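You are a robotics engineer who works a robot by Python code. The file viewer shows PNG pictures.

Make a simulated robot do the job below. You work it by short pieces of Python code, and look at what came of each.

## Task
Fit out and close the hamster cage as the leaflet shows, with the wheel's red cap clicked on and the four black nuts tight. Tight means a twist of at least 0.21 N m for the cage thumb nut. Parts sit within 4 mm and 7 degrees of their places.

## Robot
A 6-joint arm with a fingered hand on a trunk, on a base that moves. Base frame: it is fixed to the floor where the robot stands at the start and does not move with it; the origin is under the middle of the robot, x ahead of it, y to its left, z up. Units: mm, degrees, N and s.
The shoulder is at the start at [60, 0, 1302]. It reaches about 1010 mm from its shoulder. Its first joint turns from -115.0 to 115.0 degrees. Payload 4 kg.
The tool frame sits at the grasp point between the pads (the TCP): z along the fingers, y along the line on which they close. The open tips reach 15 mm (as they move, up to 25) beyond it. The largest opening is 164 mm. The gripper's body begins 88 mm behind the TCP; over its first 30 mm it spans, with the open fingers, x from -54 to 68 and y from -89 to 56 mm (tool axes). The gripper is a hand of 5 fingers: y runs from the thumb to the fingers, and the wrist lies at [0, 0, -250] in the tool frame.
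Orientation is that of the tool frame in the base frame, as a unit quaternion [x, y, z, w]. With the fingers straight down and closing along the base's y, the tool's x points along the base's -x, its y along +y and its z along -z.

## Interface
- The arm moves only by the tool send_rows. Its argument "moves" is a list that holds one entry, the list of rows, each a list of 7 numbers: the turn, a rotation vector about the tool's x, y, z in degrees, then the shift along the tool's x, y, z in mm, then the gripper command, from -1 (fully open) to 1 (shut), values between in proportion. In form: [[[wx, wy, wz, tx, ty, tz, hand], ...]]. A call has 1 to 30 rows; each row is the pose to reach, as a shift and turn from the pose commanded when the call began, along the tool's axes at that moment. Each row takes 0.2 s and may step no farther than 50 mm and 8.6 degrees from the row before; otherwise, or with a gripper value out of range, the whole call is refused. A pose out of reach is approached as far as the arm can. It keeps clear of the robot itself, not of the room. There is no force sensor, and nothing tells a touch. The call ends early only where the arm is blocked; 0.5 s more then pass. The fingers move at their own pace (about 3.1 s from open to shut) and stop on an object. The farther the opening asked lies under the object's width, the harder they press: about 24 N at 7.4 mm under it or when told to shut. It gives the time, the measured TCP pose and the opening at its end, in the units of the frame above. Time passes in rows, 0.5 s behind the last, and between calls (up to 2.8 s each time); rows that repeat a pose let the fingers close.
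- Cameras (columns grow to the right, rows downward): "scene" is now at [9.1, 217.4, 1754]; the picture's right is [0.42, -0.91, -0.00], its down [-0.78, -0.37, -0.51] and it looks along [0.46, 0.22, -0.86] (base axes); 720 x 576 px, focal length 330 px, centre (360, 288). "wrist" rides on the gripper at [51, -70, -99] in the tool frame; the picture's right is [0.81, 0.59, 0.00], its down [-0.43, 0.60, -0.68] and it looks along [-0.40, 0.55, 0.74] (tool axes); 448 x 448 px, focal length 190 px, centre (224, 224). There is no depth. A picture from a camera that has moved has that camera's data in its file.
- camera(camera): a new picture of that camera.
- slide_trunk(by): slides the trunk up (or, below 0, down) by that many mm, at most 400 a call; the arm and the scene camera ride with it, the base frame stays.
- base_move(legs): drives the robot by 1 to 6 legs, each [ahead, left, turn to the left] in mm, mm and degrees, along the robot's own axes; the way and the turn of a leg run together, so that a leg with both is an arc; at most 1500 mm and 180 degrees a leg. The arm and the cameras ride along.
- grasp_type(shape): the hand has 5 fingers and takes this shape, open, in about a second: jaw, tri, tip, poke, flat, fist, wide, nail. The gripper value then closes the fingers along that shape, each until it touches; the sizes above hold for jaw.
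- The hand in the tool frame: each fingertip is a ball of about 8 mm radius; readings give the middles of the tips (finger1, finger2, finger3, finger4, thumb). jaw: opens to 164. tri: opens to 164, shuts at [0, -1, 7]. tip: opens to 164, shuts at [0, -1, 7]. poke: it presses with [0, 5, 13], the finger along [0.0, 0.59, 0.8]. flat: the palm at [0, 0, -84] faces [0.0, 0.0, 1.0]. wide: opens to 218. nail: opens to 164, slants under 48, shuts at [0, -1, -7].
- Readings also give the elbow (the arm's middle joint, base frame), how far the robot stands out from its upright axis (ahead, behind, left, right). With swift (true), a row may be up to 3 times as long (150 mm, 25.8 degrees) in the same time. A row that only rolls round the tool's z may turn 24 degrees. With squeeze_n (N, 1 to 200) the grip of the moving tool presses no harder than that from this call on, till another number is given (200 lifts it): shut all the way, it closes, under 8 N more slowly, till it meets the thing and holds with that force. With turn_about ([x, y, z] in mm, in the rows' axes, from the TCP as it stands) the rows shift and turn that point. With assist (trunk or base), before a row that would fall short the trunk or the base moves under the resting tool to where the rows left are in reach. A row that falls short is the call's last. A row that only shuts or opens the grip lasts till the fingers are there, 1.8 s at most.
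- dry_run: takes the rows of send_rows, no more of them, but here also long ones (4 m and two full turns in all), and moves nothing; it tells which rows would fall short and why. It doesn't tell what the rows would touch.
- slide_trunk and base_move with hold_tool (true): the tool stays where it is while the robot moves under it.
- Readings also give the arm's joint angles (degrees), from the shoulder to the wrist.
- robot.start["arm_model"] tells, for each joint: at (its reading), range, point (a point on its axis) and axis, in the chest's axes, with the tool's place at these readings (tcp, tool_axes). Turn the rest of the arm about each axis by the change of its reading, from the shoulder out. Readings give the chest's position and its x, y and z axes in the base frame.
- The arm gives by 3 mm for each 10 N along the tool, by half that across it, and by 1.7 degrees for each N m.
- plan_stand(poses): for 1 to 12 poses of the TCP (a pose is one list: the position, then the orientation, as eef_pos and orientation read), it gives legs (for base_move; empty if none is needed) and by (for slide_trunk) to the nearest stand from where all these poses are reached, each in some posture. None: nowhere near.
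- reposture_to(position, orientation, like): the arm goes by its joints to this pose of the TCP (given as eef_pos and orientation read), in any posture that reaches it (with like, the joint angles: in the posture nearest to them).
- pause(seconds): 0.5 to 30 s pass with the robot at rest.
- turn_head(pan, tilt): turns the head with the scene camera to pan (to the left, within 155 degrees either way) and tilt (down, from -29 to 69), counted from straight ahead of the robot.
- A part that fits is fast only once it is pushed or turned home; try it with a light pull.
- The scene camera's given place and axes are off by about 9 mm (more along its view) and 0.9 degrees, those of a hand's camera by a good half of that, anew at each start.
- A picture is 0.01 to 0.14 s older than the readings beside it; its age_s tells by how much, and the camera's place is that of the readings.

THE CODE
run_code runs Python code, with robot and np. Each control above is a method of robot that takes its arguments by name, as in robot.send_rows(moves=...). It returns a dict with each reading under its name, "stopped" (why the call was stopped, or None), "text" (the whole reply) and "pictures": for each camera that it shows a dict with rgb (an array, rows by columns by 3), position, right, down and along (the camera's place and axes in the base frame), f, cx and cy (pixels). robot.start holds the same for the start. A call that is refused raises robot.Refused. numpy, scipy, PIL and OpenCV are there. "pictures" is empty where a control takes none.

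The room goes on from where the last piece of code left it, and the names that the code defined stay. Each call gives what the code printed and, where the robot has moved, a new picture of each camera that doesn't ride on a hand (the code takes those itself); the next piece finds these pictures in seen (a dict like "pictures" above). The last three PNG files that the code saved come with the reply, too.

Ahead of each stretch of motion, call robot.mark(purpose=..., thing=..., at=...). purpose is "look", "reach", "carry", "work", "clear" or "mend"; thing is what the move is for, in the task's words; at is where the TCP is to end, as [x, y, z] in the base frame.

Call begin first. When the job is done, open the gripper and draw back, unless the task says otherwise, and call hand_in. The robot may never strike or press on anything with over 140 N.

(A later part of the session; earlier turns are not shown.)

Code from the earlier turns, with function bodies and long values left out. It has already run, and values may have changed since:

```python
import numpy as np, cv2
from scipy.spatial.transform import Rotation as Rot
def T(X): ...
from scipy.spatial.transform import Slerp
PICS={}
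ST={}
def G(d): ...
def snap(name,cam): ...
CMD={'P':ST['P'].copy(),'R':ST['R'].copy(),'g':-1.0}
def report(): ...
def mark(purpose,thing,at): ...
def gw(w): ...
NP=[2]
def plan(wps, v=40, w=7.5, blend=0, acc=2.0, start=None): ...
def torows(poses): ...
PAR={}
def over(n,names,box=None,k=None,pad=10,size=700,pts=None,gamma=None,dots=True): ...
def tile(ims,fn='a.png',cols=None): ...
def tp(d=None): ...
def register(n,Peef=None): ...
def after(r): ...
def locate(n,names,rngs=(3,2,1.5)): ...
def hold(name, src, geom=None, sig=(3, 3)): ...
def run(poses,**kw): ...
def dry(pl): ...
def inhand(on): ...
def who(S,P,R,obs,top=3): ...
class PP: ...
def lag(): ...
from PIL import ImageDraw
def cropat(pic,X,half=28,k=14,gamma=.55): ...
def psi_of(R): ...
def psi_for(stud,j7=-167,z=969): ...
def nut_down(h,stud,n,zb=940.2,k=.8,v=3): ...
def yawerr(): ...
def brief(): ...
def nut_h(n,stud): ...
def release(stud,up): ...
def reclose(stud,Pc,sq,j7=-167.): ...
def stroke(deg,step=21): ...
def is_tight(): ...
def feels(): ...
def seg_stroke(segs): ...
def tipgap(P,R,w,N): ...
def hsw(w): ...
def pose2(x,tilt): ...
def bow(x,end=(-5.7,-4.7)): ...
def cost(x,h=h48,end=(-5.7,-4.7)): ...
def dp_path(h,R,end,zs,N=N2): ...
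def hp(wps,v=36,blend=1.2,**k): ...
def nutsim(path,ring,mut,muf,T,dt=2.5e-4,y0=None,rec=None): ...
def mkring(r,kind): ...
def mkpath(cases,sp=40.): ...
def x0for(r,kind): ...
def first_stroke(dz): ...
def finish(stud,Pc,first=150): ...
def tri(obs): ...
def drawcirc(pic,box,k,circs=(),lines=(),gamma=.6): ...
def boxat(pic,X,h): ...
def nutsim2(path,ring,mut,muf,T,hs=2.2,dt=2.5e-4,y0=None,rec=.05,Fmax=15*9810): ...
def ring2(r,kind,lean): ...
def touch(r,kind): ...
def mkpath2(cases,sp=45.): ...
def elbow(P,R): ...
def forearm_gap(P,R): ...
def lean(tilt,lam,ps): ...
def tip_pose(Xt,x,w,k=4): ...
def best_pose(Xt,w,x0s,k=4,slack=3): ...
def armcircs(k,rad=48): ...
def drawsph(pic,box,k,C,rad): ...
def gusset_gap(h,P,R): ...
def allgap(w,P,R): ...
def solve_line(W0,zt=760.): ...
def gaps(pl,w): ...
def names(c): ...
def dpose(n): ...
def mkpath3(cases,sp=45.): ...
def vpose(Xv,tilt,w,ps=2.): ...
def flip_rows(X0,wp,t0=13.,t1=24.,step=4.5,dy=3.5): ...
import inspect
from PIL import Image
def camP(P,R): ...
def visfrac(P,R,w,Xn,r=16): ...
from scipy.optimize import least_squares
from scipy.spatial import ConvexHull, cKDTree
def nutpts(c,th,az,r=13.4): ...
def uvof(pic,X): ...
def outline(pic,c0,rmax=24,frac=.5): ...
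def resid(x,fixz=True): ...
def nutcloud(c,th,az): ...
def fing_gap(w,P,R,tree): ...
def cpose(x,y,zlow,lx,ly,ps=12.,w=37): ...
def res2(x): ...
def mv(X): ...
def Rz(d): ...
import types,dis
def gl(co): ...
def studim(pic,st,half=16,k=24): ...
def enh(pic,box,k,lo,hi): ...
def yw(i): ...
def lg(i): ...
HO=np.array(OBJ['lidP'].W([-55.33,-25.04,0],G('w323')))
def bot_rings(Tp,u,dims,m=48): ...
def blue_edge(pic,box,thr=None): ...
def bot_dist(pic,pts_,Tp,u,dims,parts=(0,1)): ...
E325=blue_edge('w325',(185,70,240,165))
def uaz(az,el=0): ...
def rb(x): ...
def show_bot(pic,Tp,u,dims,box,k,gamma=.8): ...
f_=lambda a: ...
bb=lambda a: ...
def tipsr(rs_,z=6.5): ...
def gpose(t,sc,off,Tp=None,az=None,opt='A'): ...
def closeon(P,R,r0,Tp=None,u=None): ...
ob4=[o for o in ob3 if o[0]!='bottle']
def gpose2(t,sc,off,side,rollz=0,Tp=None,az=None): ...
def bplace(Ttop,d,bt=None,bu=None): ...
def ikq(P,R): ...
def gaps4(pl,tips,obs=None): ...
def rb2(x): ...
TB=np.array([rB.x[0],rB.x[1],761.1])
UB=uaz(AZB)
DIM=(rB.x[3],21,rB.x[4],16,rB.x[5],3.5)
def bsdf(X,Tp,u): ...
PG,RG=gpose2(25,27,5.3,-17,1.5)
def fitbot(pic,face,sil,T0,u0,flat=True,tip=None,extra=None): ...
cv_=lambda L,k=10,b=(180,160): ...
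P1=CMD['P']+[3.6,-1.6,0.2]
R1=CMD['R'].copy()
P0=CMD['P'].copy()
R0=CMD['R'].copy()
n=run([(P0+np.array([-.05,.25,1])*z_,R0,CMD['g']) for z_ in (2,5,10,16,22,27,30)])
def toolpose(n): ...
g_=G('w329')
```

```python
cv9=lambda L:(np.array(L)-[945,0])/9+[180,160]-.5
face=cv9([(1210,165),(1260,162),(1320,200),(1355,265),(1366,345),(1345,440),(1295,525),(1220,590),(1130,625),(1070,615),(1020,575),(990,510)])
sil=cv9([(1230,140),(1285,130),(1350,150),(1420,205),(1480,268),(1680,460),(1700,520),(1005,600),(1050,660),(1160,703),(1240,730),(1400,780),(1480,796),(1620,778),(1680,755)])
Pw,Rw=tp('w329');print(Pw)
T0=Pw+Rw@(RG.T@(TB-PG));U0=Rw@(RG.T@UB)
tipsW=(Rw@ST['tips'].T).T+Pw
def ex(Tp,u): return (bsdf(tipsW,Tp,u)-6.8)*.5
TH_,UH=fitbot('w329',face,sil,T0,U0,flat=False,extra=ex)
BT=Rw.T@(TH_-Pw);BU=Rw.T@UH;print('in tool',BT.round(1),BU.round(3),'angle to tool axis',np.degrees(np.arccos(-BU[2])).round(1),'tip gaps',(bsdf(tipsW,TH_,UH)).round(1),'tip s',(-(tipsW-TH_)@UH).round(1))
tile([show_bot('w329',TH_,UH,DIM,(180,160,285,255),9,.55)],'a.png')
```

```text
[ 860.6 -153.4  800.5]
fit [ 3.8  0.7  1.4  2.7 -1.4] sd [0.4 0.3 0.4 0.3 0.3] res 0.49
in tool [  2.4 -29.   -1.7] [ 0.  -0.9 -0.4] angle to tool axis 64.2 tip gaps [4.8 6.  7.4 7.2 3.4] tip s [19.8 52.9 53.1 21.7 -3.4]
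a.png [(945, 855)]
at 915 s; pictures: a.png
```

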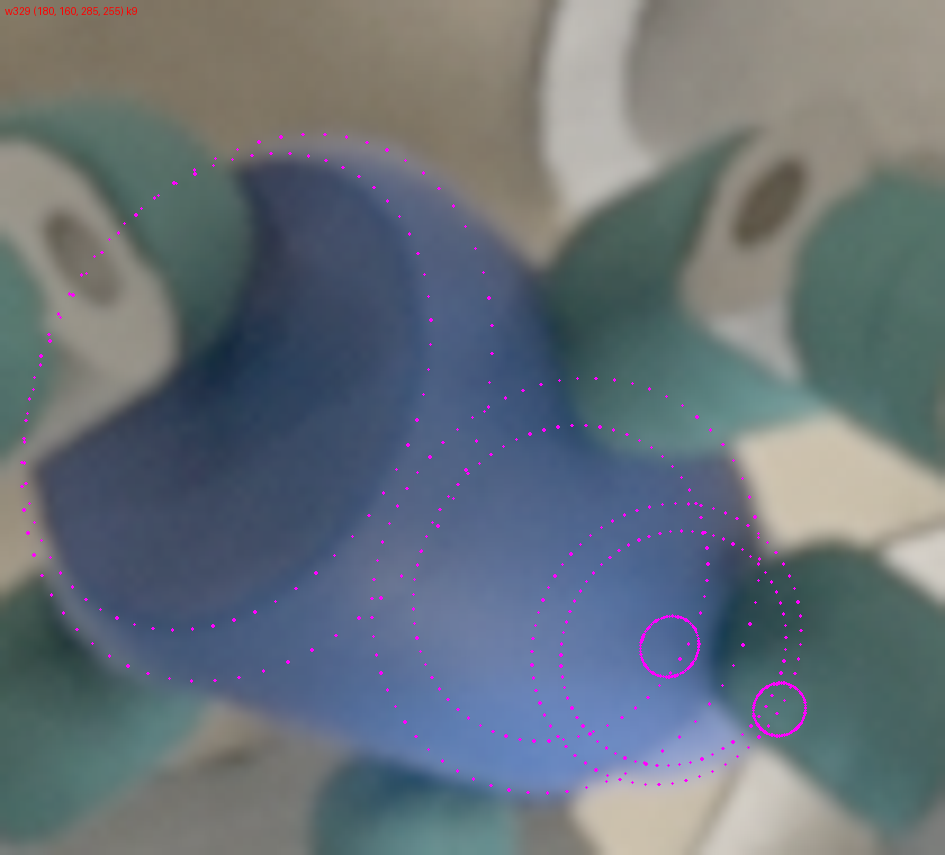

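```python
c8=lambda L:np.array(L)/8+[180,140]-.5
c10=lambda L:np.array(L)/10+[180,160]-.5
DATA={'w326':(c8([(130,205),(175,150),(235,122),(290,135),(322,190),(328,250),(305,325),(260,385),(200,428),(140,440)]),c8([(330,138),(400,195),(480,265),(560,335),(130,482),(220,527),(300,567),(390,610),(440,620),(540,635),(620,590),(650,500)])),
'w327':(c10([(330,135),(400,128),(470,165),(512,240),(520,340),(490,460),(420,565),(330,630),(240,650),(165,628),(105,545),(88,450)]),c10([(420,100),(520,128),(600,200),(700,290),(800,380),(870,455),(900,540),(945,610),(150,670),(260,725),(400,775),(540,825),(660,852),(800,842),(870,812)])),
'w329':(face,sil)}
def rings2(Tp,u,D,m=48):
    L1,r1,L2,r2,L3,cr,ca,cn=D;e1=np.cross(u,[.123,.321,.94]);e1/=np.linalg.norm(e1);e2=np.cross(u,e1);a=np.linspace(0,2*np.pi,m,endpoint=False);C=np.outer(np.cos(a),e1)+np.outer(np.sin(a),e2)
    ring=lambda s,r:Tp-s*u+r*C
    return [np.vstack([ring(0,r1-cr),ring(ca,r1),ring(L1,r1)]),np.vstack([ring(L1,r2),ring(L2-cn,r2),ring(L2,r2-cn)]),np.vstack([ring(L2,3.5),ring(L3,3.5)])]
def hd(pic,X,p): H=ConvexHull(uvof(pic,X));return (p@H.equations[:,:2].T+H.equations[:,2]).max(1)
def bres(pic,Tp,u,D,face,sil):
    Rg=rings2(Tp,u,D);o=[np.minimum(hd(pic,Rg[0],sil),hd(pic,Rg[1],sil))]
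    if face is not None: o.append(hd(pic,Rg[0][:48],face))
    return np.concatenate(o)
def un3(x):
    D=x[:8];z=740.1+D[1];u3=U0+np.radians(x[17])*np.array([0,0,1.])+np.radians(x[18])*np.cross([0,0,1.],U0)
    return D,(np.r_[x[8:10],z],uaz(x[10])),(np.r_[x[11:13],z],uaz(x[13])),(T0+x[14:17],u3/np.linalg.norm(u3))
def tipgap(X,Tp,u,D):
    d=X-Tp;s=-(d@u);r=np.linalg.norm(d+s[:,None]*u,axis=1);a=np.abs(s-D[0]/2)-D[0]/2;b=r-D[1];return np.hypot(np.maximum(a,0),np.maximum(b,0))+np.minimum(np.maximum(a,b),0)
def rj(x):
    D,A,B3,C=un3(x)
    return np.r_[bres('w325',*A,D,None,E325)*.2,bres('w326',*A,D,*DATA['w326']),bres('w327',*B3,D,*DATA['w327']),bres('w329',*C,D,*DATA['w329']),.7*(uvof('w326',A[0]-D[4]*A[1])[0]-[261.3,213.8]),uvof('w325',A[0]-D[4]*A[1])[0]-[209.7,171.3],(tipgap(tipsW,*C,D)-x[19])*.7,(x[19]-6.3)*.7,(D[7]-2.5)*.3]
rJ=least_squares(rj,np.r_[55,21,85,16,122.5,3.5,3.5,2.5,876.4,-141.6,56.7,880,-143,56,0,0,0,0,0,6.3],loss='soft_l1',f_scale=.5)
D8,A,B3,C=un3(rJ.x);print(D8.round(1),rJ.x[8:].round(1),'res %.2f'%np.abs(rJ.fun).mean())
BT=Rw.T@(C[0]-Pw);BU=Rw.T@C[1];print('in tool',BT.round(1),BU.round(3),np.degrees(np.arccos(-BU[2])).round(1),'gaps',tipgap(tipsW,*C,D8).round(1),'s',(-(tipsW-C[0])@C[1]).round(1),'neck end in tool',(BT-D8[2]*BU).round(1))
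print('earlier fit neck end',(Rw.T@(TH_-85*UH-Pw)).round(1))
def show2(pic,Tp,u,box,k,gamma=.6,circs=()):
    I_=Image.fromarray(drawcirc(pic,box,k,gamma=gamma));d_=ImageDraw.Draw(I_)
    a=np.linspace(0,2*np.pi,64)
    for X,col in [(X,'magenta') for X in rings2(Tp,u,D8,64)]+[(np.c_[c[0]+r*np.cos(a),c[1]+r*np.sin(a),np.full(64,c[2])],'yellow') for c,r in circs]:
        for uu,vv in uvof(pic,X): x_,y_=(uu+.5-box[0])*k,(vv+.5-box[1])*k;d_.ellipse([x_-1.2,y_-1.2,x_+1.2,y_+1.2],fill=col)
    return np.array(I_)
tile([show2('w329',*C,(180,160,285,255),8),show2('w326',*A,(180,140,280,235),8)],'a.png',2)
```

```text
[ 53.8  21.6  85.5  15.8 122.6   3.9   3.5   3.1] [ 876.8 -141.    56.8  881.3 -143.5   55.9    2.5   -0.4    0.     0.9   -2.3    6. ] res 0.19
in tool [  1.5 -28.    0.1] [ 0.  -0.9 -0.4] 64.8 gaps [5.1 6.2 6.8 6.  5.2] s [18.4 51.6 51.4 19.8 -5.2] neck end in tool [-0.2 49.4 36.5]
earlier fit neck end [ 0.1 47.5 35.2]
a.png [(840, 760), (800, 760)]
at 915 s; pictures: a.png
```

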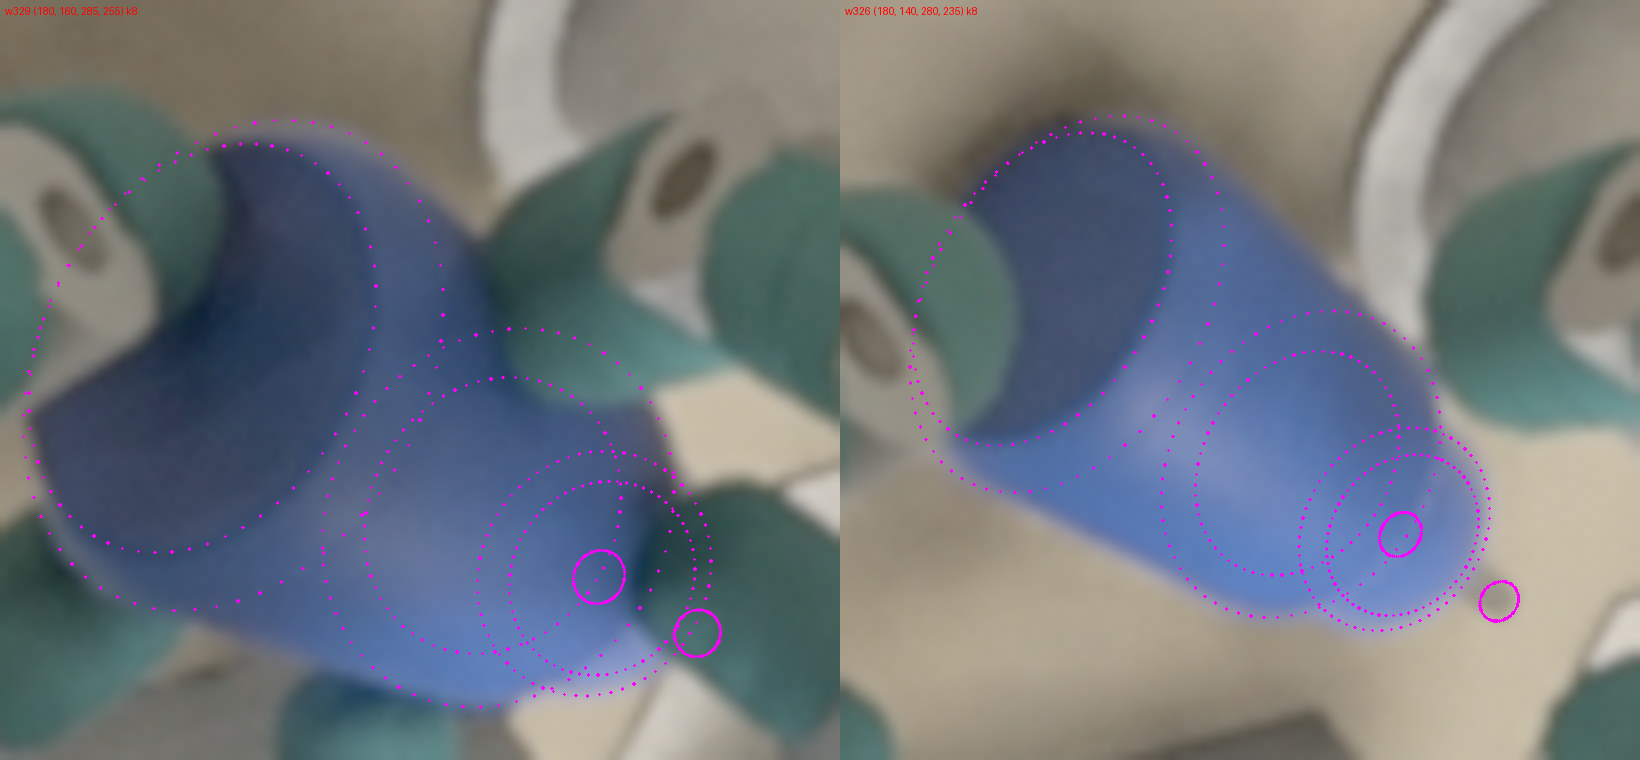

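```python
def botsph(bt,bu):
    S_=[(*(bt-s*bu),r,20) for s,r in [(14,24),(27,22),(42,24),(62,16),(74,17.5)]]+[(*(bt-s*bu),4,21) for s in (92,100,108,114,119)];return np.array(S_)
DD=240.
PH,RH=bplace([HO[0],HO[1],936.9+122.6+20],DD);print(PH.round(1),ikq(PH,RH))
sl_=Slerp([0,1],Rot.from_matrix([CMD['R'],RH]));Rf=lambda f:sl_(f).as_matrix()
wps_=[((862,-138,870),Rf(.08),None,.9),((860,-130,965),Rf(.3),None),((815,-128,1050),Rf(.62),None),((700,-124,1080),Rf(.92),None,1.1),((PH[0]+12,PH[1]-2,1075),RH,None),(PH,RH,None,.5)]
pl=plan(wps_,v=15.5,w=4.2,blend=2.5,acc=3);print(len(pl))
gaps4(pl,ST['tips']);Sb=botsph(BT,BU);g_=[who(Sb,p[0],p[1],ob4,1)[0] for p in pl];print(min(g_,key=lambda a:a[1]),[round(a[1]) for a in g_])
print([tuple(int(q_) for q_ in ikq(p[0],p[1])) for p in pl[::2]])
print(dry(pl[:30]));print(dry(pl[::2]+[pl[-1]]))
```

```text
[ 580.7 -111.1 1054.2] [  44.  333.   69.   70. -163.]
39
min (('holder', 1), 17.9) row 0 of 39 [18, 20, 24, 32, 40, 34, 29, 25, 25, 29, 35, 40, 44, 48, 53, 58, 63, 69, 74, 79, 84, 89, 93, 96, 90, 86, 82, 81, 81, 80, 81, 82, 80, 79, 77, 76, 73, 71, 70] fore 207
(('lidP', 21), 16.7) [19, 20, 21, 23, 26, 31, 39, 48, 56, 58, 59, 60, 57, 52, 48, 45, 41, 39, 36, 33, 30, 29, 31, 33, 36, 39, 41, 42, 32, 22, 17, 17, 21, 28, 34, 29, 24, 21, 20]
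[(-5, 671, -38, 54, -21), (-5, 660, -36, 52, -22), (-4, 645, -34, 50, -24), (-4, 628, -30, 47, -27), (-2, 609, -25, 43, -33), (0, 591, -17, 39, -41), (3, 571, -6, 36, -52), (6, 551, 8, 34, -67), (10, 530, 24, 34, -84), (14, 510, 39, 37, -100), (18, 488, 51, 42, -114), (22, 462, 61, 48, -126), (27, 438, 67, 55, -135), (31, 416, 70, 61, -142), (34, 394, 71, 65, -147), (37, 372, 71, 68, -152), (40, 352, 70, 70, -156), (42, 340, 69, 71, -159), (44, 334, 69, 71, -162), (44, 333, 69, 70, -163)]
dry: ['every row is in reach']
True
dry: ['every row is in reach']
True
at 915 s; pictures: scene
```

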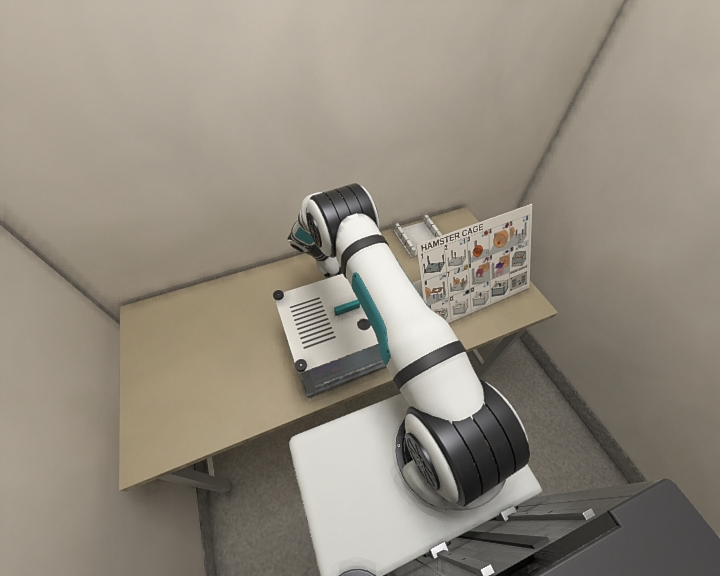

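```python
pl=plan([((862,-138,870),Rf(.08),None,.9),((860,-130,965),Rf(.3),None),((826,-128,1040),Rf(.58),None)],v=14,w=4.,blend=2.5,acc=3);print(len(pl))
g_=[who(Sb,p[0],p[1],ob4,1)[0] for p in pl];print(min(g_,key=lambda a:a[1]))
mark('carry','water bottle',bplace([HO[0],HO[1],936.9+67],DD)[0])
n=run(pl);print(np.round(ST['tips'],1),np.hypot(*ST['tips'][:,:2].T).round(1),lag().round(0))
locate(n,['cage','lidP'],rngs=(3,2,1.5));Pw,Rw=tp('w%d'%n)
tile([show2('w%d'%n,Pw+Rw@BT,Rw@BU,(180,160,285,255),8),np.array(Image.fromarray(PICS['w%d'%n]['rgb']).resize((760,760),Image.BICUBIC))],'a.png',2)
```

```text
22
(('holder', 20), 18.7)
Traceback (most recent call last):
  File "code509", line 4, in <module>
    n=run(pl);print(np.round(ST['tips'],1),np.hypot(*ST['tips'][:,:2].T).round(1),lag().round(0))
  File "code50", line 10, in run
    return after(r)
  File "code505", line 2, in toolpose
    p_=PICS['w%d'%n];return p_
            ~~~~~^~
TypeError: %d format: a real number is required, not dict
at 920 s; pictures: scene
```

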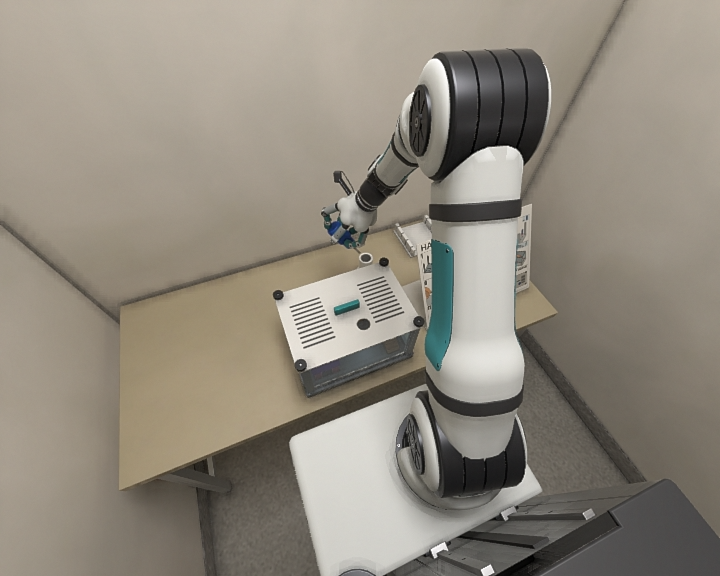

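```python
users=[(nm_,f_) for nm_,f_ in globals().items() if isinstance(f_,types.FunctionType) and 'toolpose' in gl(f_.__code__)];print([u_[0] for u_ in users])
import gc
old=[o for o in gc.get_objects() if isinstance(o,types.FunctionType) and o.__name__=='toolpose'];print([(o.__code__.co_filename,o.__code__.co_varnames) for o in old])
def ops(f): return ' '.join((i.opname.replace('LOAD_','').replace('STORE_FAST','->')+':'+str(i.argrepr)) if i.argrepr else i.opname for i in dis.get_instructions(f) if i.opname not in('RESUME','CACHE','PUSH_NULL'))
print(ops(after)[:2500])
for nm_,f_ in users:
    if nm_!='after': print(nm_,ops(f_)[:1200])
print(ops(T)[:400]);print(ops(torows)[:900])
```

```text
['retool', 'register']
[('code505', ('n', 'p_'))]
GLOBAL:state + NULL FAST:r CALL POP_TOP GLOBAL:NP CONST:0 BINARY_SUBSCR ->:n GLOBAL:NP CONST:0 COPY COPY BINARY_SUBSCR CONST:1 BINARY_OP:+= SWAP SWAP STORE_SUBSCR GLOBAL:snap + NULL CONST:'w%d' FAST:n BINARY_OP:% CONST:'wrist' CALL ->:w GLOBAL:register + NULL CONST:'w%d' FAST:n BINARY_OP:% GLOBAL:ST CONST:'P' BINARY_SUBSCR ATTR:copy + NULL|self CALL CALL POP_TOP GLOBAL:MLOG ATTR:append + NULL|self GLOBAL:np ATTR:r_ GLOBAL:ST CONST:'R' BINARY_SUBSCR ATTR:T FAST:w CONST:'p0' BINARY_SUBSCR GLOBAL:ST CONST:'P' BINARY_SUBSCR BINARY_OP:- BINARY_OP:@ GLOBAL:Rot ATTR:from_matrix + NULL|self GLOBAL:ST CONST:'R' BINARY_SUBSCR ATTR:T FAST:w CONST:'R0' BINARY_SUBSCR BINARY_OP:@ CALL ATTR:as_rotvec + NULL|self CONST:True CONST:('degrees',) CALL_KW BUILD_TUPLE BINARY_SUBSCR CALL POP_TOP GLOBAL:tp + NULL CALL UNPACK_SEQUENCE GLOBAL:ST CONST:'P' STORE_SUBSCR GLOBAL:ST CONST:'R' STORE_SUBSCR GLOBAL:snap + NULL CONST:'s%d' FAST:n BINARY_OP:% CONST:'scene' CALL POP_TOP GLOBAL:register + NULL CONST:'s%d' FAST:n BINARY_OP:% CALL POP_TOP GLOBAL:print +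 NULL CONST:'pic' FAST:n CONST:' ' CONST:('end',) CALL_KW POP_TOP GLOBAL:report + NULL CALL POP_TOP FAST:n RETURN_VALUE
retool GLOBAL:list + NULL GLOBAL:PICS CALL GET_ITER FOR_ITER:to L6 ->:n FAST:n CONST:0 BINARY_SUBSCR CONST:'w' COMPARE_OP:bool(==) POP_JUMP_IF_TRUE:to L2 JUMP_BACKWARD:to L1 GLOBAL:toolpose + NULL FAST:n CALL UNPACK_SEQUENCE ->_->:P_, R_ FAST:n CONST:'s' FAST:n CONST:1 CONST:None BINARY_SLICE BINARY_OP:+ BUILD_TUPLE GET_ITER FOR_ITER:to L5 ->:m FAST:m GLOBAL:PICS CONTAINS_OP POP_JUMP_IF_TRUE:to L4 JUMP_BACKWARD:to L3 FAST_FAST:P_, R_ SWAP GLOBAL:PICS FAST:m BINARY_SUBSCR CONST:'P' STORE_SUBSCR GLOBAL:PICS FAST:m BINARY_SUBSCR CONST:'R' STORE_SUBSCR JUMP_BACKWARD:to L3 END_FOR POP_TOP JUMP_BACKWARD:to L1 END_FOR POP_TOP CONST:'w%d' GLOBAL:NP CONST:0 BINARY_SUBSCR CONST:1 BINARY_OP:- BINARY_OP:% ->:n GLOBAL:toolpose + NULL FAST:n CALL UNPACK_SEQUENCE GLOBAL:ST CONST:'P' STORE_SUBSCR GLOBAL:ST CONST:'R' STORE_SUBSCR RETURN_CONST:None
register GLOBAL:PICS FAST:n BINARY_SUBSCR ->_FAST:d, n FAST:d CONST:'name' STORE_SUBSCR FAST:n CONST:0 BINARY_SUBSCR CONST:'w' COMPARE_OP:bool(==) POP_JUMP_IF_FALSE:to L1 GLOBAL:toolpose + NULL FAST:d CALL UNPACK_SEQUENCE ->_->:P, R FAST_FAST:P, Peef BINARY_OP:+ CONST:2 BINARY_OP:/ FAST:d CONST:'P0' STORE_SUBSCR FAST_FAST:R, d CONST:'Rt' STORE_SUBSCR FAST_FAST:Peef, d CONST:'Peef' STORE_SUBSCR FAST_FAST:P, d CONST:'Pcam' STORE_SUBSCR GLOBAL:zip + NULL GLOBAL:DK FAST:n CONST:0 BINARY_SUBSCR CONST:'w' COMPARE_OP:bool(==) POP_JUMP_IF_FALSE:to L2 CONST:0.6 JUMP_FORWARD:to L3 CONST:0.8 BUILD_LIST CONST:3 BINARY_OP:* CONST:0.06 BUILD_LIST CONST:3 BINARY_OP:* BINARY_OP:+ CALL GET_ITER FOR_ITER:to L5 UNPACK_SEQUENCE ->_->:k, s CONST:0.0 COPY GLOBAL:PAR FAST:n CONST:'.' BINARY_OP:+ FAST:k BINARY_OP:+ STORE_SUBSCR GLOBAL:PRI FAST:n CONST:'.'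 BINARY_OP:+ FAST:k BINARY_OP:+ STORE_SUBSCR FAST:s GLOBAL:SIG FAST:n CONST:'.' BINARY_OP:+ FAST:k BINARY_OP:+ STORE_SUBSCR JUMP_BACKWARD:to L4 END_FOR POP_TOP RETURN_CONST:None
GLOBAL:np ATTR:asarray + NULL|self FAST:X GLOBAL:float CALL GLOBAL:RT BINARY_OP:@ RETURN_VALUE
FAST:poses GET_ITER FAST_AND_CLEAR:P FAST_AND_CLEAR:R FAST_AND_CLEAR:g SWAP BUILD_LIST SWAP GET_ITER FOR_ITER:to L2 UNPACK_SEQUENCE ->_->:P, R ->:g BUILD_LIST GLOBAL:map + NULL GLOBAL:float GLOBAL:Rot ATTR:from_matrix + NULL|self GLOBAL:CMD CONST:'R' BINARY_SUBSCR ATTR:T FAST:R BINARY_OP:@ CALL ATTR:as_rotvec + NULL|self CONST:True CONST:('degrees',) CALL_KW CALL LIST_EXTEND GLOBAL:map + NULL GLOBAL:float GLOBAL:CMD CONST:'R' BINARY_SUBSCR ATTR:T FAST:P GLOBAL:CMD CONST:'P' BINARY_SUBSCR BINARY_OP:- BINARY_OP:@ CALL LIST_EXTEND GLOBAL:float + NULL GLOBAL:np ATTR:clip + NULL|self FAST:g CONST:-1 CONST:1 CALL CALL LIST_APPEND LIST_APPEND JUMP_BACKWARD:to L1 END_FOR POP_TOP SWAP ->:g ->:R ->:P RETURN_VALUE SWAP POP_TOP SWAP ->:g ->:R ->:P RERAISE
at 920 s; pictures: none, as the robot has not moved
```

```python
for i in (300,322,328,329):
    d_=PICS['w%d'%i];print(i,(d_['Rt'].T@(d_['p0']-d_['Pcam'])).round(3),Rot.from_matrix(d_['Rt'].T@d_['R0']).as_rotvec(degrees=True).round(3))
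d_=PICS['w329'];MNT_P=d_['Rt'].T@(d_['p0']-d_['Pcam']);MNT_R=d_['Rt'].T@d_['R0']
def toolpose(d):
    d=G(d);R=d['R0']@MNT_R.T;return d['p0']-R@MNT_P,R
print(NP, 'w330' in PICS, ST['P'])
n=330;register('w330',ST['P'].copy());ST['P'],ST['R']=tp();snap('s330','scene');register('s330');report()
print(np.round(ST['tips'],1),np.hypot(*ST['tips'][:,:2].T).round(1),lag().round(0))
locate(n,['cage','lidP'],rngs=(3,2,1.5));Pw,Rw=tp('w%d'%n)
tile([show2('w%d'%n,Pw+Rw@BT,Rw@BU,(180,160,285,255),8),show2('s%d'%n,Pw+Rw@BT,Rw@BU,(315,210,375,265),14,1)],'a.png',2)
```

```text
300 [ 50.8 -70.  -99.2] [-41.2 -13.5  34.2]
322 [ 50.8 -70.  -99.2] [-41.2 -13.5  34.2]
328 [ 50.8 -70.  -99.2] [-41.2 -13.5  34.2]
329 [ 50.8 -70.  -99.2] [-41.2 -13.5  34.2]
[331] True [ 824.7 -127.5 1039.7]
t 920.3 stopped None P [ 824.8 -128.3 1039.4] err [-1.2 -0.3 -0.6] rot err [-0.1 -0.2 -0.2] w 58.4 q [ 13.5  30.5   0.  107.3  45.1  33.6  73.2] chest [ 177.8  -85.5 1248.6]
[[ 27.2  -8.4   2.9]
 [ 20.4  26.7   6.3]
 [-19.9  26.4   5.4]
 [-25.2  -9.2   3. ]
 [  0.2 -36.9   6.4]] [28.5 33.6 33.1 26.8 36.9] [ 1. -1.  1.  2.  0.]
w330 dp [-0.6 -0.4 -1.1  0.  -0.   0.1] sd [0.2 0.2 0.2] {'cage': (14, 0.67), 'lidP': (179, 0.17)} tool [ 824.2 -128.6 1038.2]
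a.png [(840, 760), (840, 770)]
at 920 s; pictures: a.png
```

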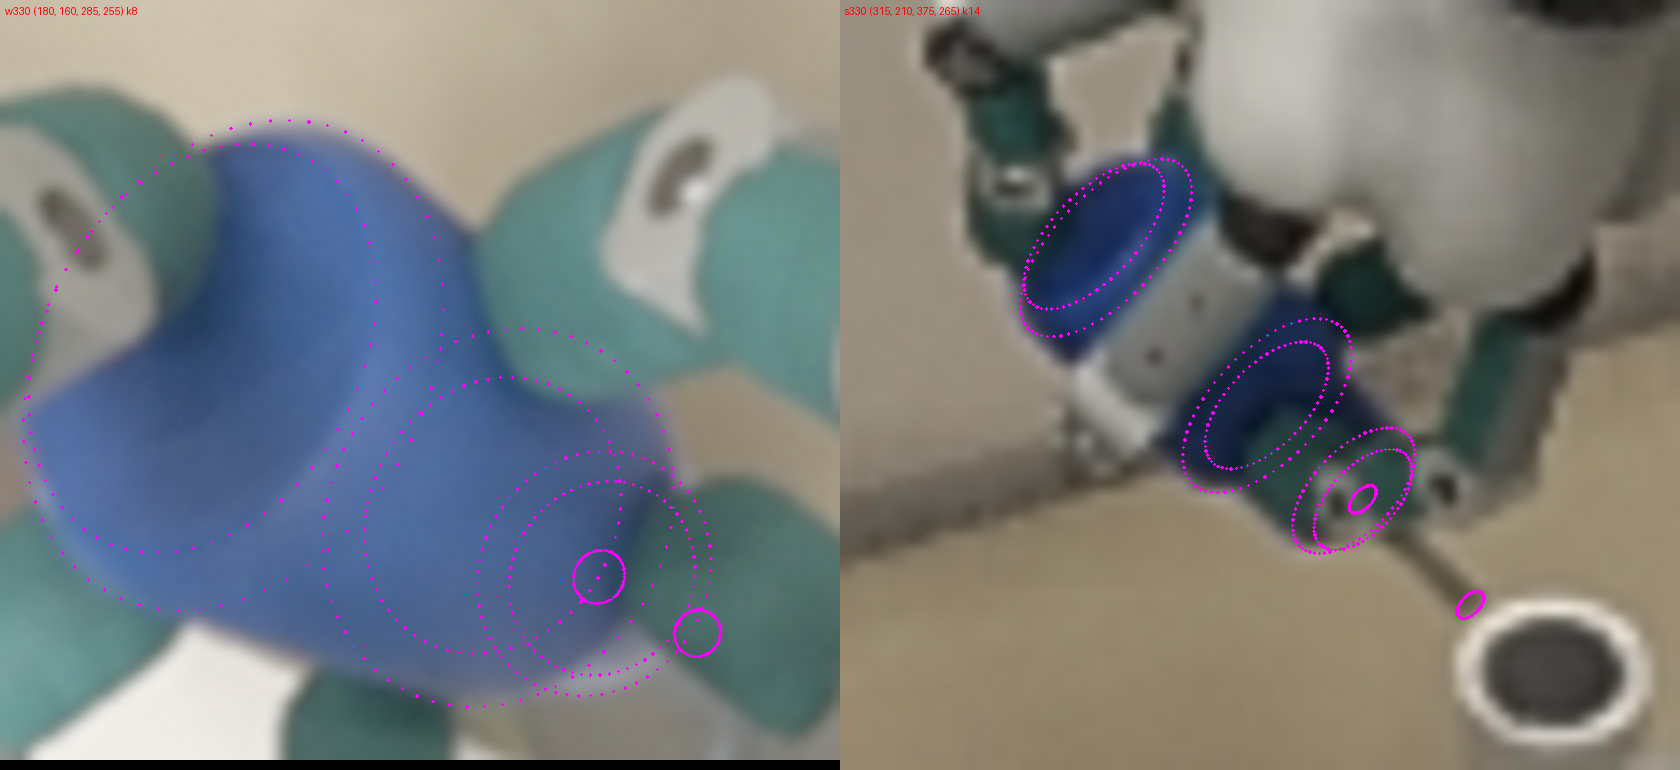

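```python
PH,RH=bplace([HO[0],HO[1],936.9+122.6+14],DD);PHc=PH+[.5,0,.3]
pl=plan([((770,-126,1072),Rf(.78),None),((680,-123,1084),Rf(.95),None),((PH[0]+18,PH[1]-3,1080),RH,None),(PHc,RH,None,.55)],v=15,w=4.,blend=1.8,acc=3);print(len(pl))
gaps4(pl,ST['tips']);g_=[who(Sb,p[0],p[1],ob4,1)[0] for p in pl];print([round(a[1]) for a in g_])
if dry(pl) and min(a[1] for a in g_)>10:
    n=run(pl);print(np.round(ST['tips'],1),np.hypot(*ST['tips'][:,:2].T).round(1),lag().round(0))
    locate(n,['lidP','cage'],rngs=(3,2,1.5));Pw,Rw=tp('w%d'%n);print('neck end',(Pw+Rw@(BT-85.5*BU)).round(1),'axis',(Rw@BU).round(3))
    tile([show2('w%d'%n,Pw+Rw@BT,Rw@BU,(180,160,310,280),7,circs=[(HO,17.7)]),show2('s%d'%n,Pw+Rw@BT,Rw@BU,(335,275,400,340),13,1,circs=[(HO,17.7)])],'a.png',2)
    Image.fromarray(np.array(over('w%d'%n,['lidP'],(0,0,448,448),2,gamma=.8))).save('b.png')
```

```text
24
min (('lidP', 1), 64.5) row 23 of 24 [82, 82, 85, 89, 94, 98, 102, 99, 93, 89, 86, 85, 85, 84, 85, 86, 84, 82, 80, 75, 70, 67, 65, 64] fore 208
[43, 40, 37, 34, 34, 36, 39, 41, 43, 44, 46, 45, 35, 26, 22, 22, 25, 30, 34, 31, 24, 18, 15, 14]
dry: ['every row is in reach']
pic 331 t 926.0 stopped None P [ 580.3 -113.6 1049. ] err [-0.9 -2.5  0.5] rot err [-0.2  0.1 -0.1] w 58.0 q [ 43.7  27.5   0.  140.4  71.   68.   11.3] chest [ 177.3  -85.5 1249.3]
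[[ 27.1  -9.4   3.7]
 [ 20.3  25.7   5.2]
 [-18.6  25.1   3.3]
 [-25.2  -9.2   3. ]
 [  0.2 -36.9   6.4]] [28.7 32.8 31.2 26.8 36.9] [-1. -2.  1.  2.  0.]
w331 dp [ 0.1  0.6 -0.1 -0.  -0.1 -0. ] sd [0.1 0.1 0.2] {'lidP': (602, 0.08)} tool [ 580.4 -113.  1048.9]
neck end [ 587.1 -103.3  988.6] axis [0. 0. 1.]
a.png [(910, 840), (845, 845)]
at 926 s; pictures: scene, a.png, b.png
```

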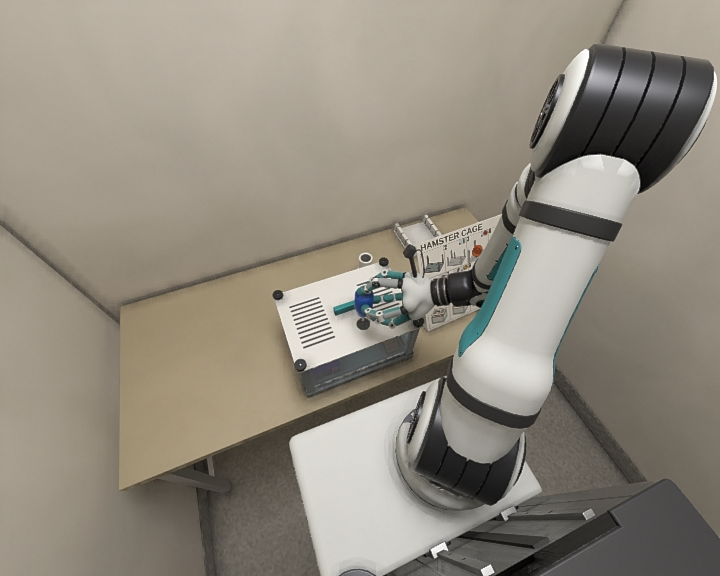

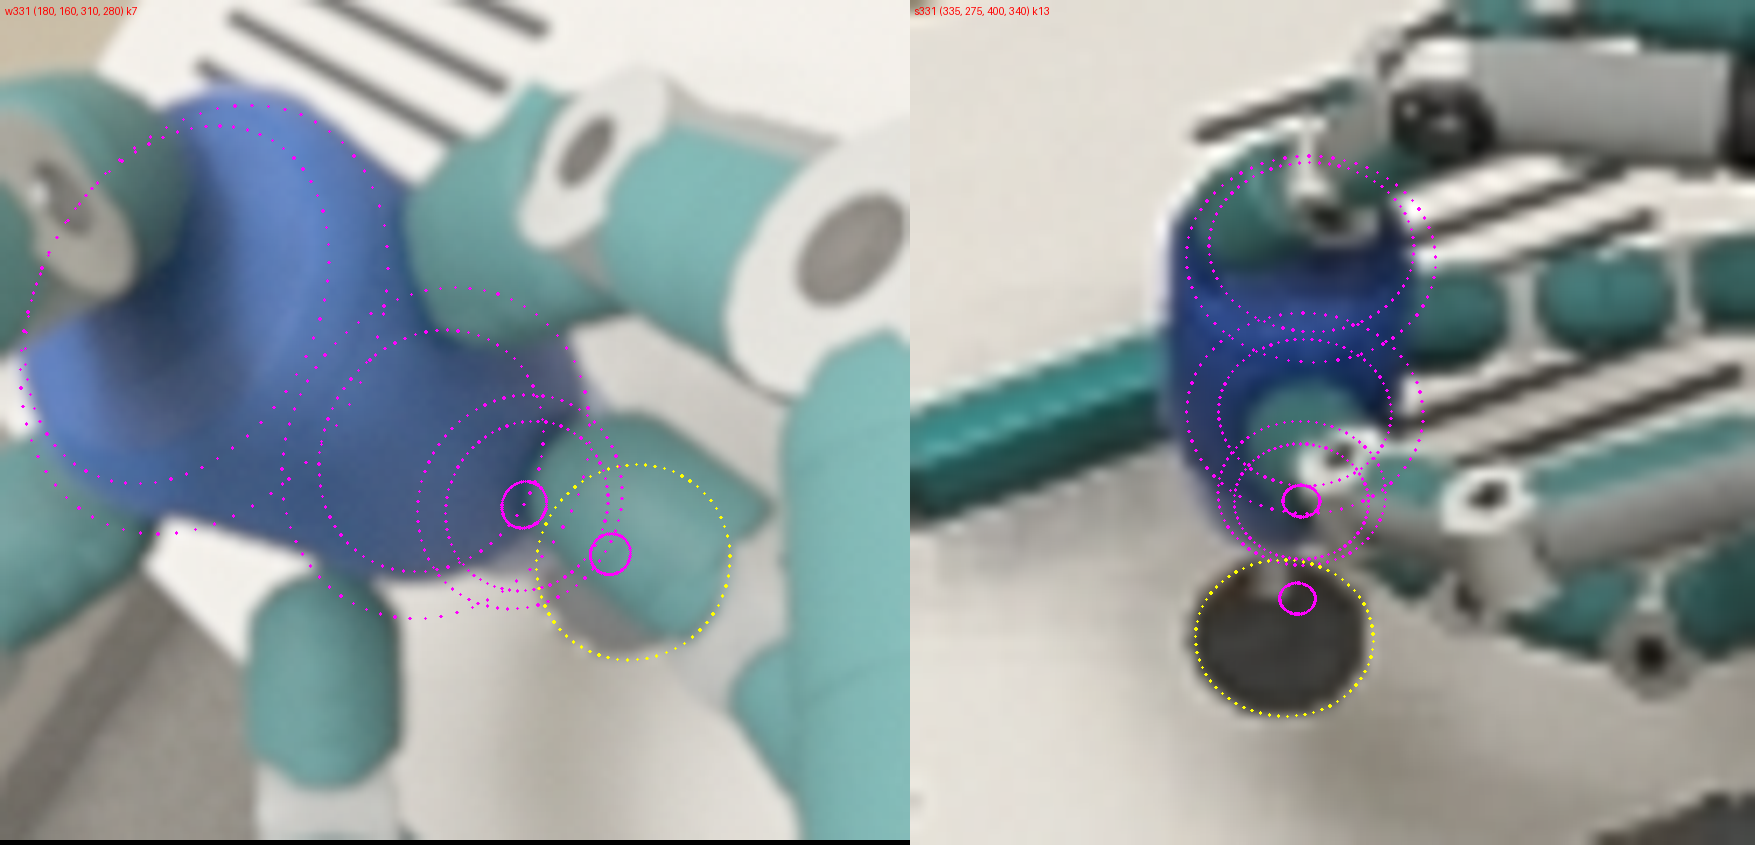

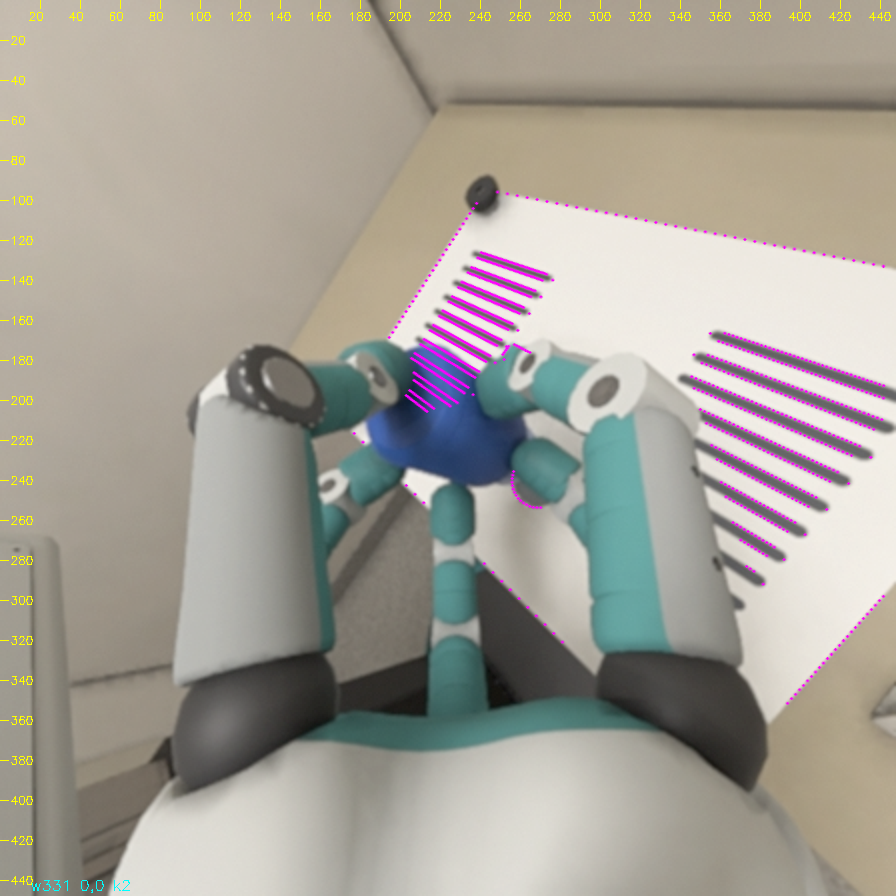

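```python
locate(331,['lidP'],rngs=(2,1.5,1.2))
tile([drawcirc('w331',(180,160,285,255),9,gamma=.5),drawcirc('s331',(345,285,385,335),17,gamma=.75)],'a.png',2)
print(uvof('s331',HO), [k_ for k_ in PAR if k_.startswith('s331')],[round(PAR[k_],2) for k_ in PAR if k_.startswith('s331')])
```

```text
w331 dp [ 0.1  0.6 -0.1 -0.  -0.1 -0. ] sd [0.1 0.1 0.2] {'lidP': (596, 0.07)} tool [ 580.4 -113.  1048.9]
a.png [(945, 855), (680, 850)]
[[363.3 323.5]] ['s331.dx', 's331.dy', 's331.dz', 's331.da', 's331.db', 's331.dc'] [0.0, 0.0, 0.0, 0.0, 0.0, 0.0]
at 926 s; pictures: a.png
```

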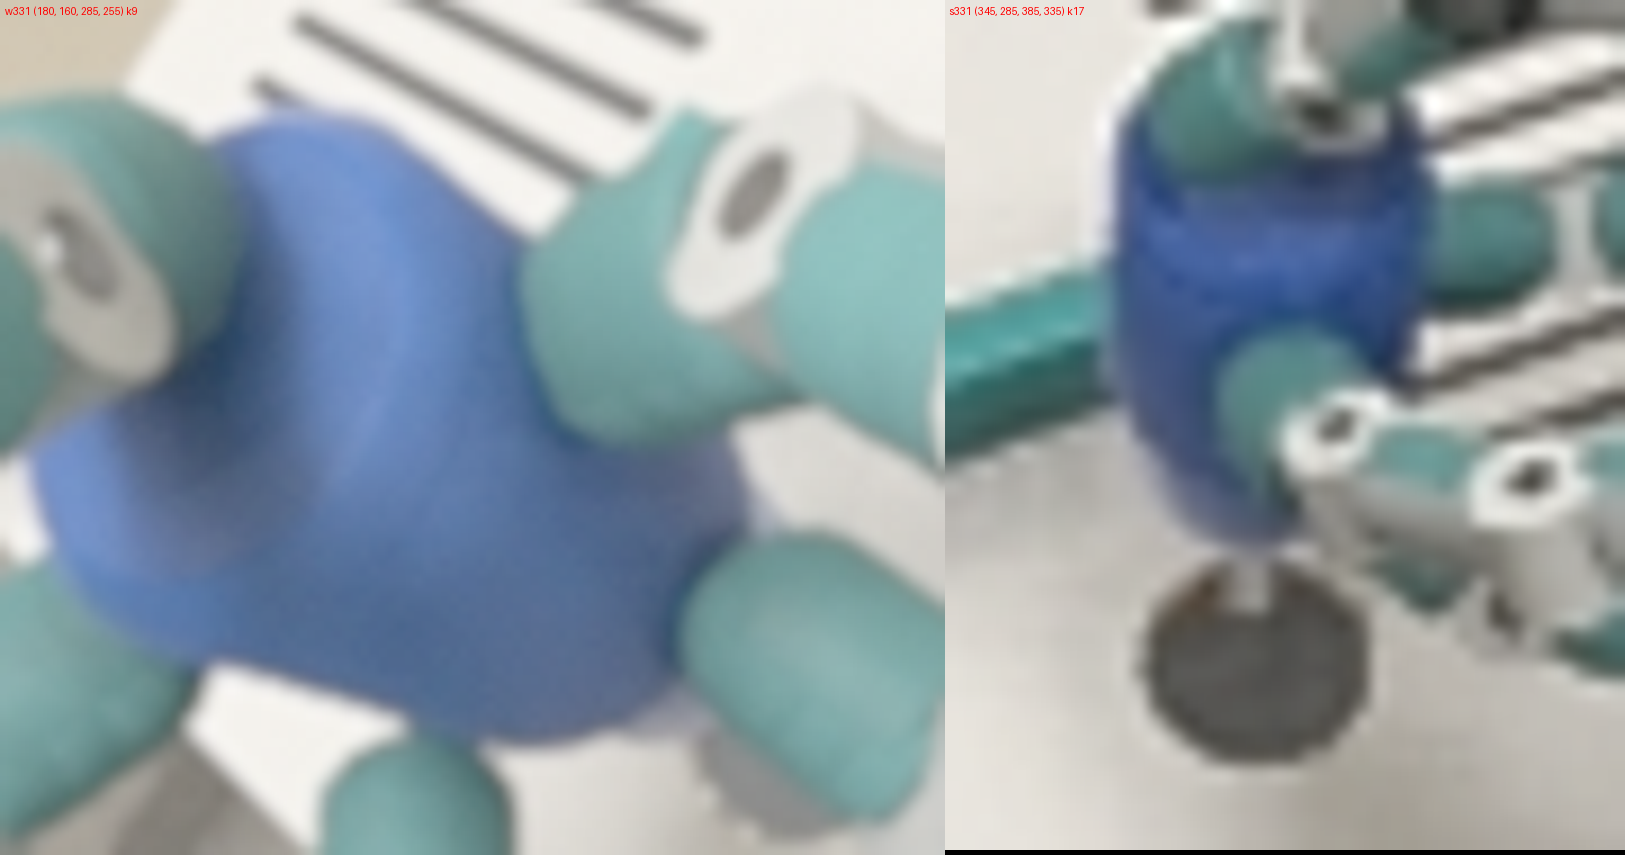

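```python
c9=lambda L:np.array(L)/9+[180,160]-.5
silw=c9([(240,118),(310,102),(380,122),(450,178),(525,238),(728,425),(745,490),(775,515),(28,480),(55,560),(110,635),(220,667),(310,692),(400,718),(480,742),(550,747),(600,735),(665,738)])
facew=c9([(385,180),(418,250),(418,330),(385,430),(320,515),(230,570),(150,580)])
cs=lambda L:(np.array(L)-[945,0])/17+[345,285]-.5+[.45,.2]
sils=cs([(1113,140),(1111,240),(1108,340),(1135,440),(1170,505),(1245,548),(1432,160),(1422,330)])
tips_=cs([(1245,592)])[0]
def fit_hand(n,silw,facew,sils,tip,bt,bu):
    Pw,Rw=tp('w%d'%n);T0=Pw+Rw@bt;u0=Rw@bu;tW=(Rw@np.array(PICS['w%d'%n]['tips']).T).T+Pw
    def un(x): u=u0+np.radians([x[3],x[4],0]);return T0+x[:3],u/np.linalg.norm(u)
    def r_(x):
        Tp,u=un(x);o=[bres('w%d'%n,Tp,u,D8,None,silw),(tipgap(tW,Tp,u,D8)-6)*.5]
        if facew is not None: o.append(.4*hd('w%d'%n,rings2(Tp,u,D8)[0][:48],facew))
        if sils is not None: o.append(1.2*bres('s%d'%n,Tp,u,D8,None,sils))
        if tip is not None: o.append(np.array([2,1.2])*(uvof('s%d'%n,Tp-D8[4]*u)[0]-tip))
        return np.concatenate(o)
    r=least_squares(r_,np.zeros(5),loss='soft_l1',f_scale=.5);Tp,u=un(r.x);print('fit',r.x.round(1),'res %.2f'%np.abs(r.fun).mean(),'gaps',tipgap(tW,Tp,u,D8).round(1),'s',(-(tW-Tp)@u).round(1))
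    print('neck end - hole',(Tp-D8[2]*u-HO).round(1),'tip - hole',(Tp-D8[4]*u-HO).round(1),'tilt',np.degrees(u[:2]).round(1));return Tp,u,Rw.T@(Tp-Pw),Rw.T@u
fit_hand(331,silw,facew,None,None,BT,BU)
Tp,u,BT2,BU2=fit_hand(331,silw,facew,sils,tips_,BT,BU)
tile([show2('w331',Tp,u,(180,160,285,255),9),show2('s331',Tp,u,(345,285,385,335),17,.8,circs=[(HO,17.7)])],'a.png',2)
```

```text
fit [ 1.3  3.  -0.7 -1.7 -0.7] res 0.34 gaps [5.7 8.2 9.5 6.1 5.9] s [17.4 49.5 48.1 17.3 -5.9]
neck end - hole [ 3.4  2.  51.1] tip - hole [ 4.4  2.3 14. ] tilt [-1.6 -0.5]
fit [ 1.3  2.7 -0.2 -1.7 -0.3] res 0.40 gaps [5.4 7.5 9.3 6.3 5.5] s [18.1 50.2 48.6 17.7 -5.5]
neck end - hole [ 3.5  1.1 51.6] tip - hole [ 4.6  1.2 14.5] tilt [-1.6 -0.1]
a.png [(945, 855), (680, 850)]
at 926 s; pictures: a.png
```

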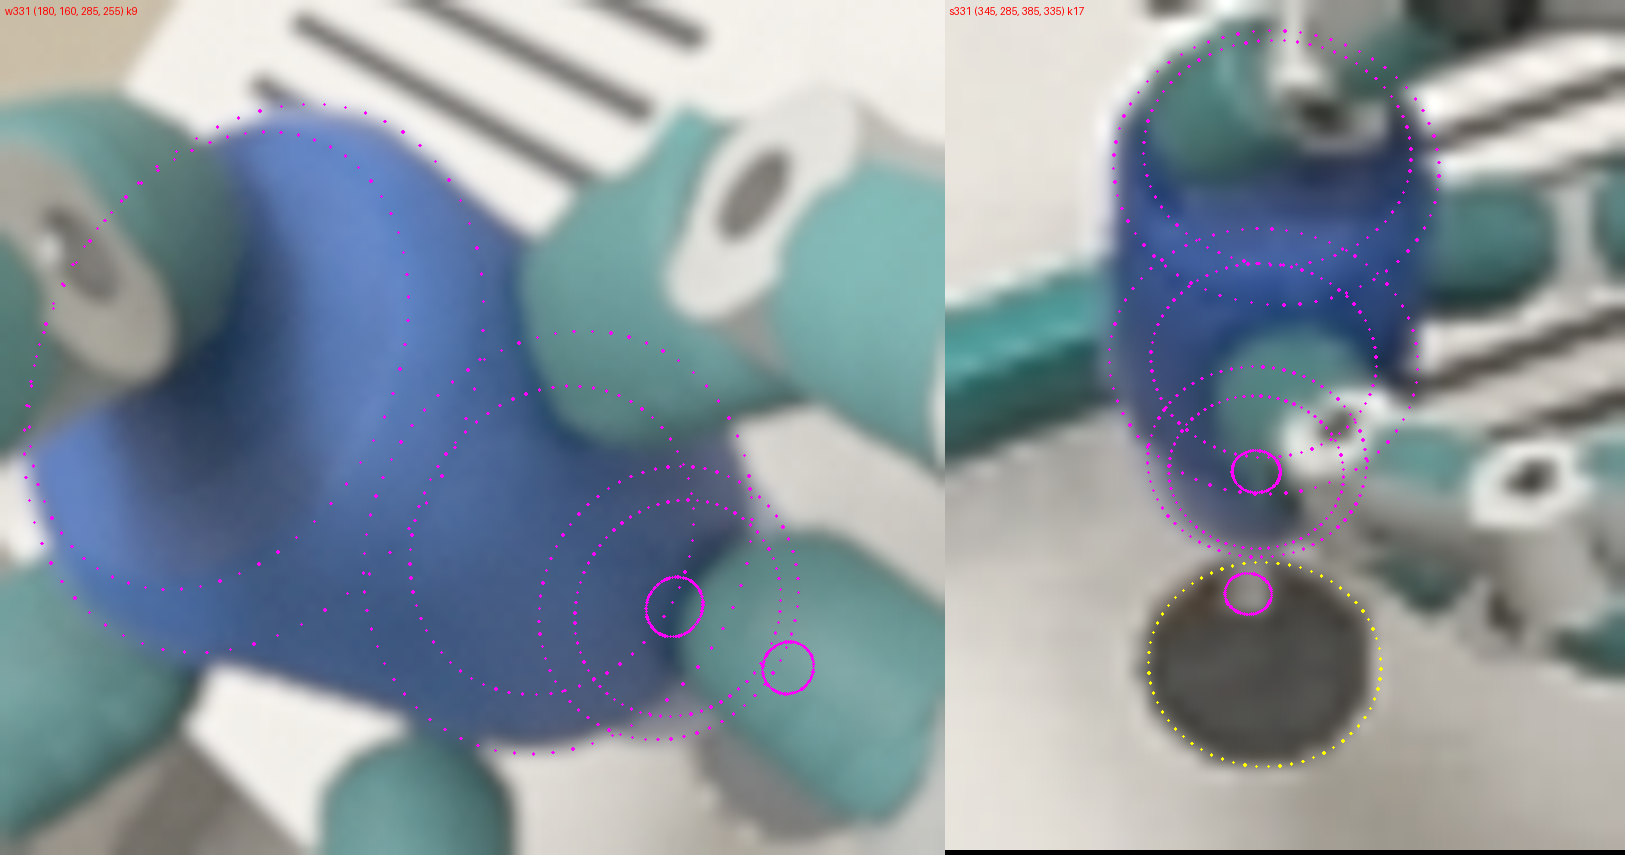

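```python
BT,BU=BT2,BU2
R1=Rot.from_rotvec([0,np.radians(1.2),0]).as_matrix()@CMD['R'];ne=BT-D8[2]*BU
P1=CMD['P']+CMD['R']@ne-R1@ne+[-3.9,-2.2,-47.5]
pl=plan([(P1+[0,0,25],R1,None),(P1,R1,None)],v=10,blend=1,acc=1.6);print(len(pl),(R1@BU).round(3))
n=run(pl);print(np.round(ST['tips'],1),np.hypot(*ST['tips'][:,:2].T).round(1))
locate(n,['lidP'],rngs=(3,2,1.5));Pw,Rw=tp('w%d'%n);print('neck end - hole',(Pw+Rw@ne-HO).round(1))
tile([show2('w%d'%n,Pw+Rw@BT,Rw@BU,(180,160,285,255),9,.5,circs=[(HO,17.7)]),drawcirc('s%d'%n,(345,290,385,340),17,gamma=.75)],'a.png',2)
Image.fromarray(drawcirc('w%d'%n,(180,160,285,255),9,gamma=.5)).save('b.png')
```

```text
7 [-0. -0.  1.]
pic 332 t 928.0 stopped None P [ 577.3 -113.2 1001.7] err [-1.2  0.1  0.5] rot err [-0.1 -0.2 -0.2] w 26.1 q [ 43.9  36.5   0.  137.9  72.9  65.7   5.7] chest [ 177.4  -85.6 1249.2]
[[  7.8  -4.2   2. ]
 [  6.5   8.1   0.9]
 [ -6.1   7.6   1.2]
 [ -8.3  -3.9   1.1]
 [  0.2 -13.1   2.3]] [ 8.9 10.4  9.7  9.2 13.1]
w332 dp [-0.7 -0.2 -0.6  0.  -0.1 -0. ] sd [0.1 0.1 0.1] {'lidP': (941, 0.15)} tool [ 576.6 -113.4 1001.1]
neck end - hole [-1.2  0.7  3.6]
a.png [(945, 855), (680, 850)]
at 928 s; pictures: scene, a.png, b.png
```

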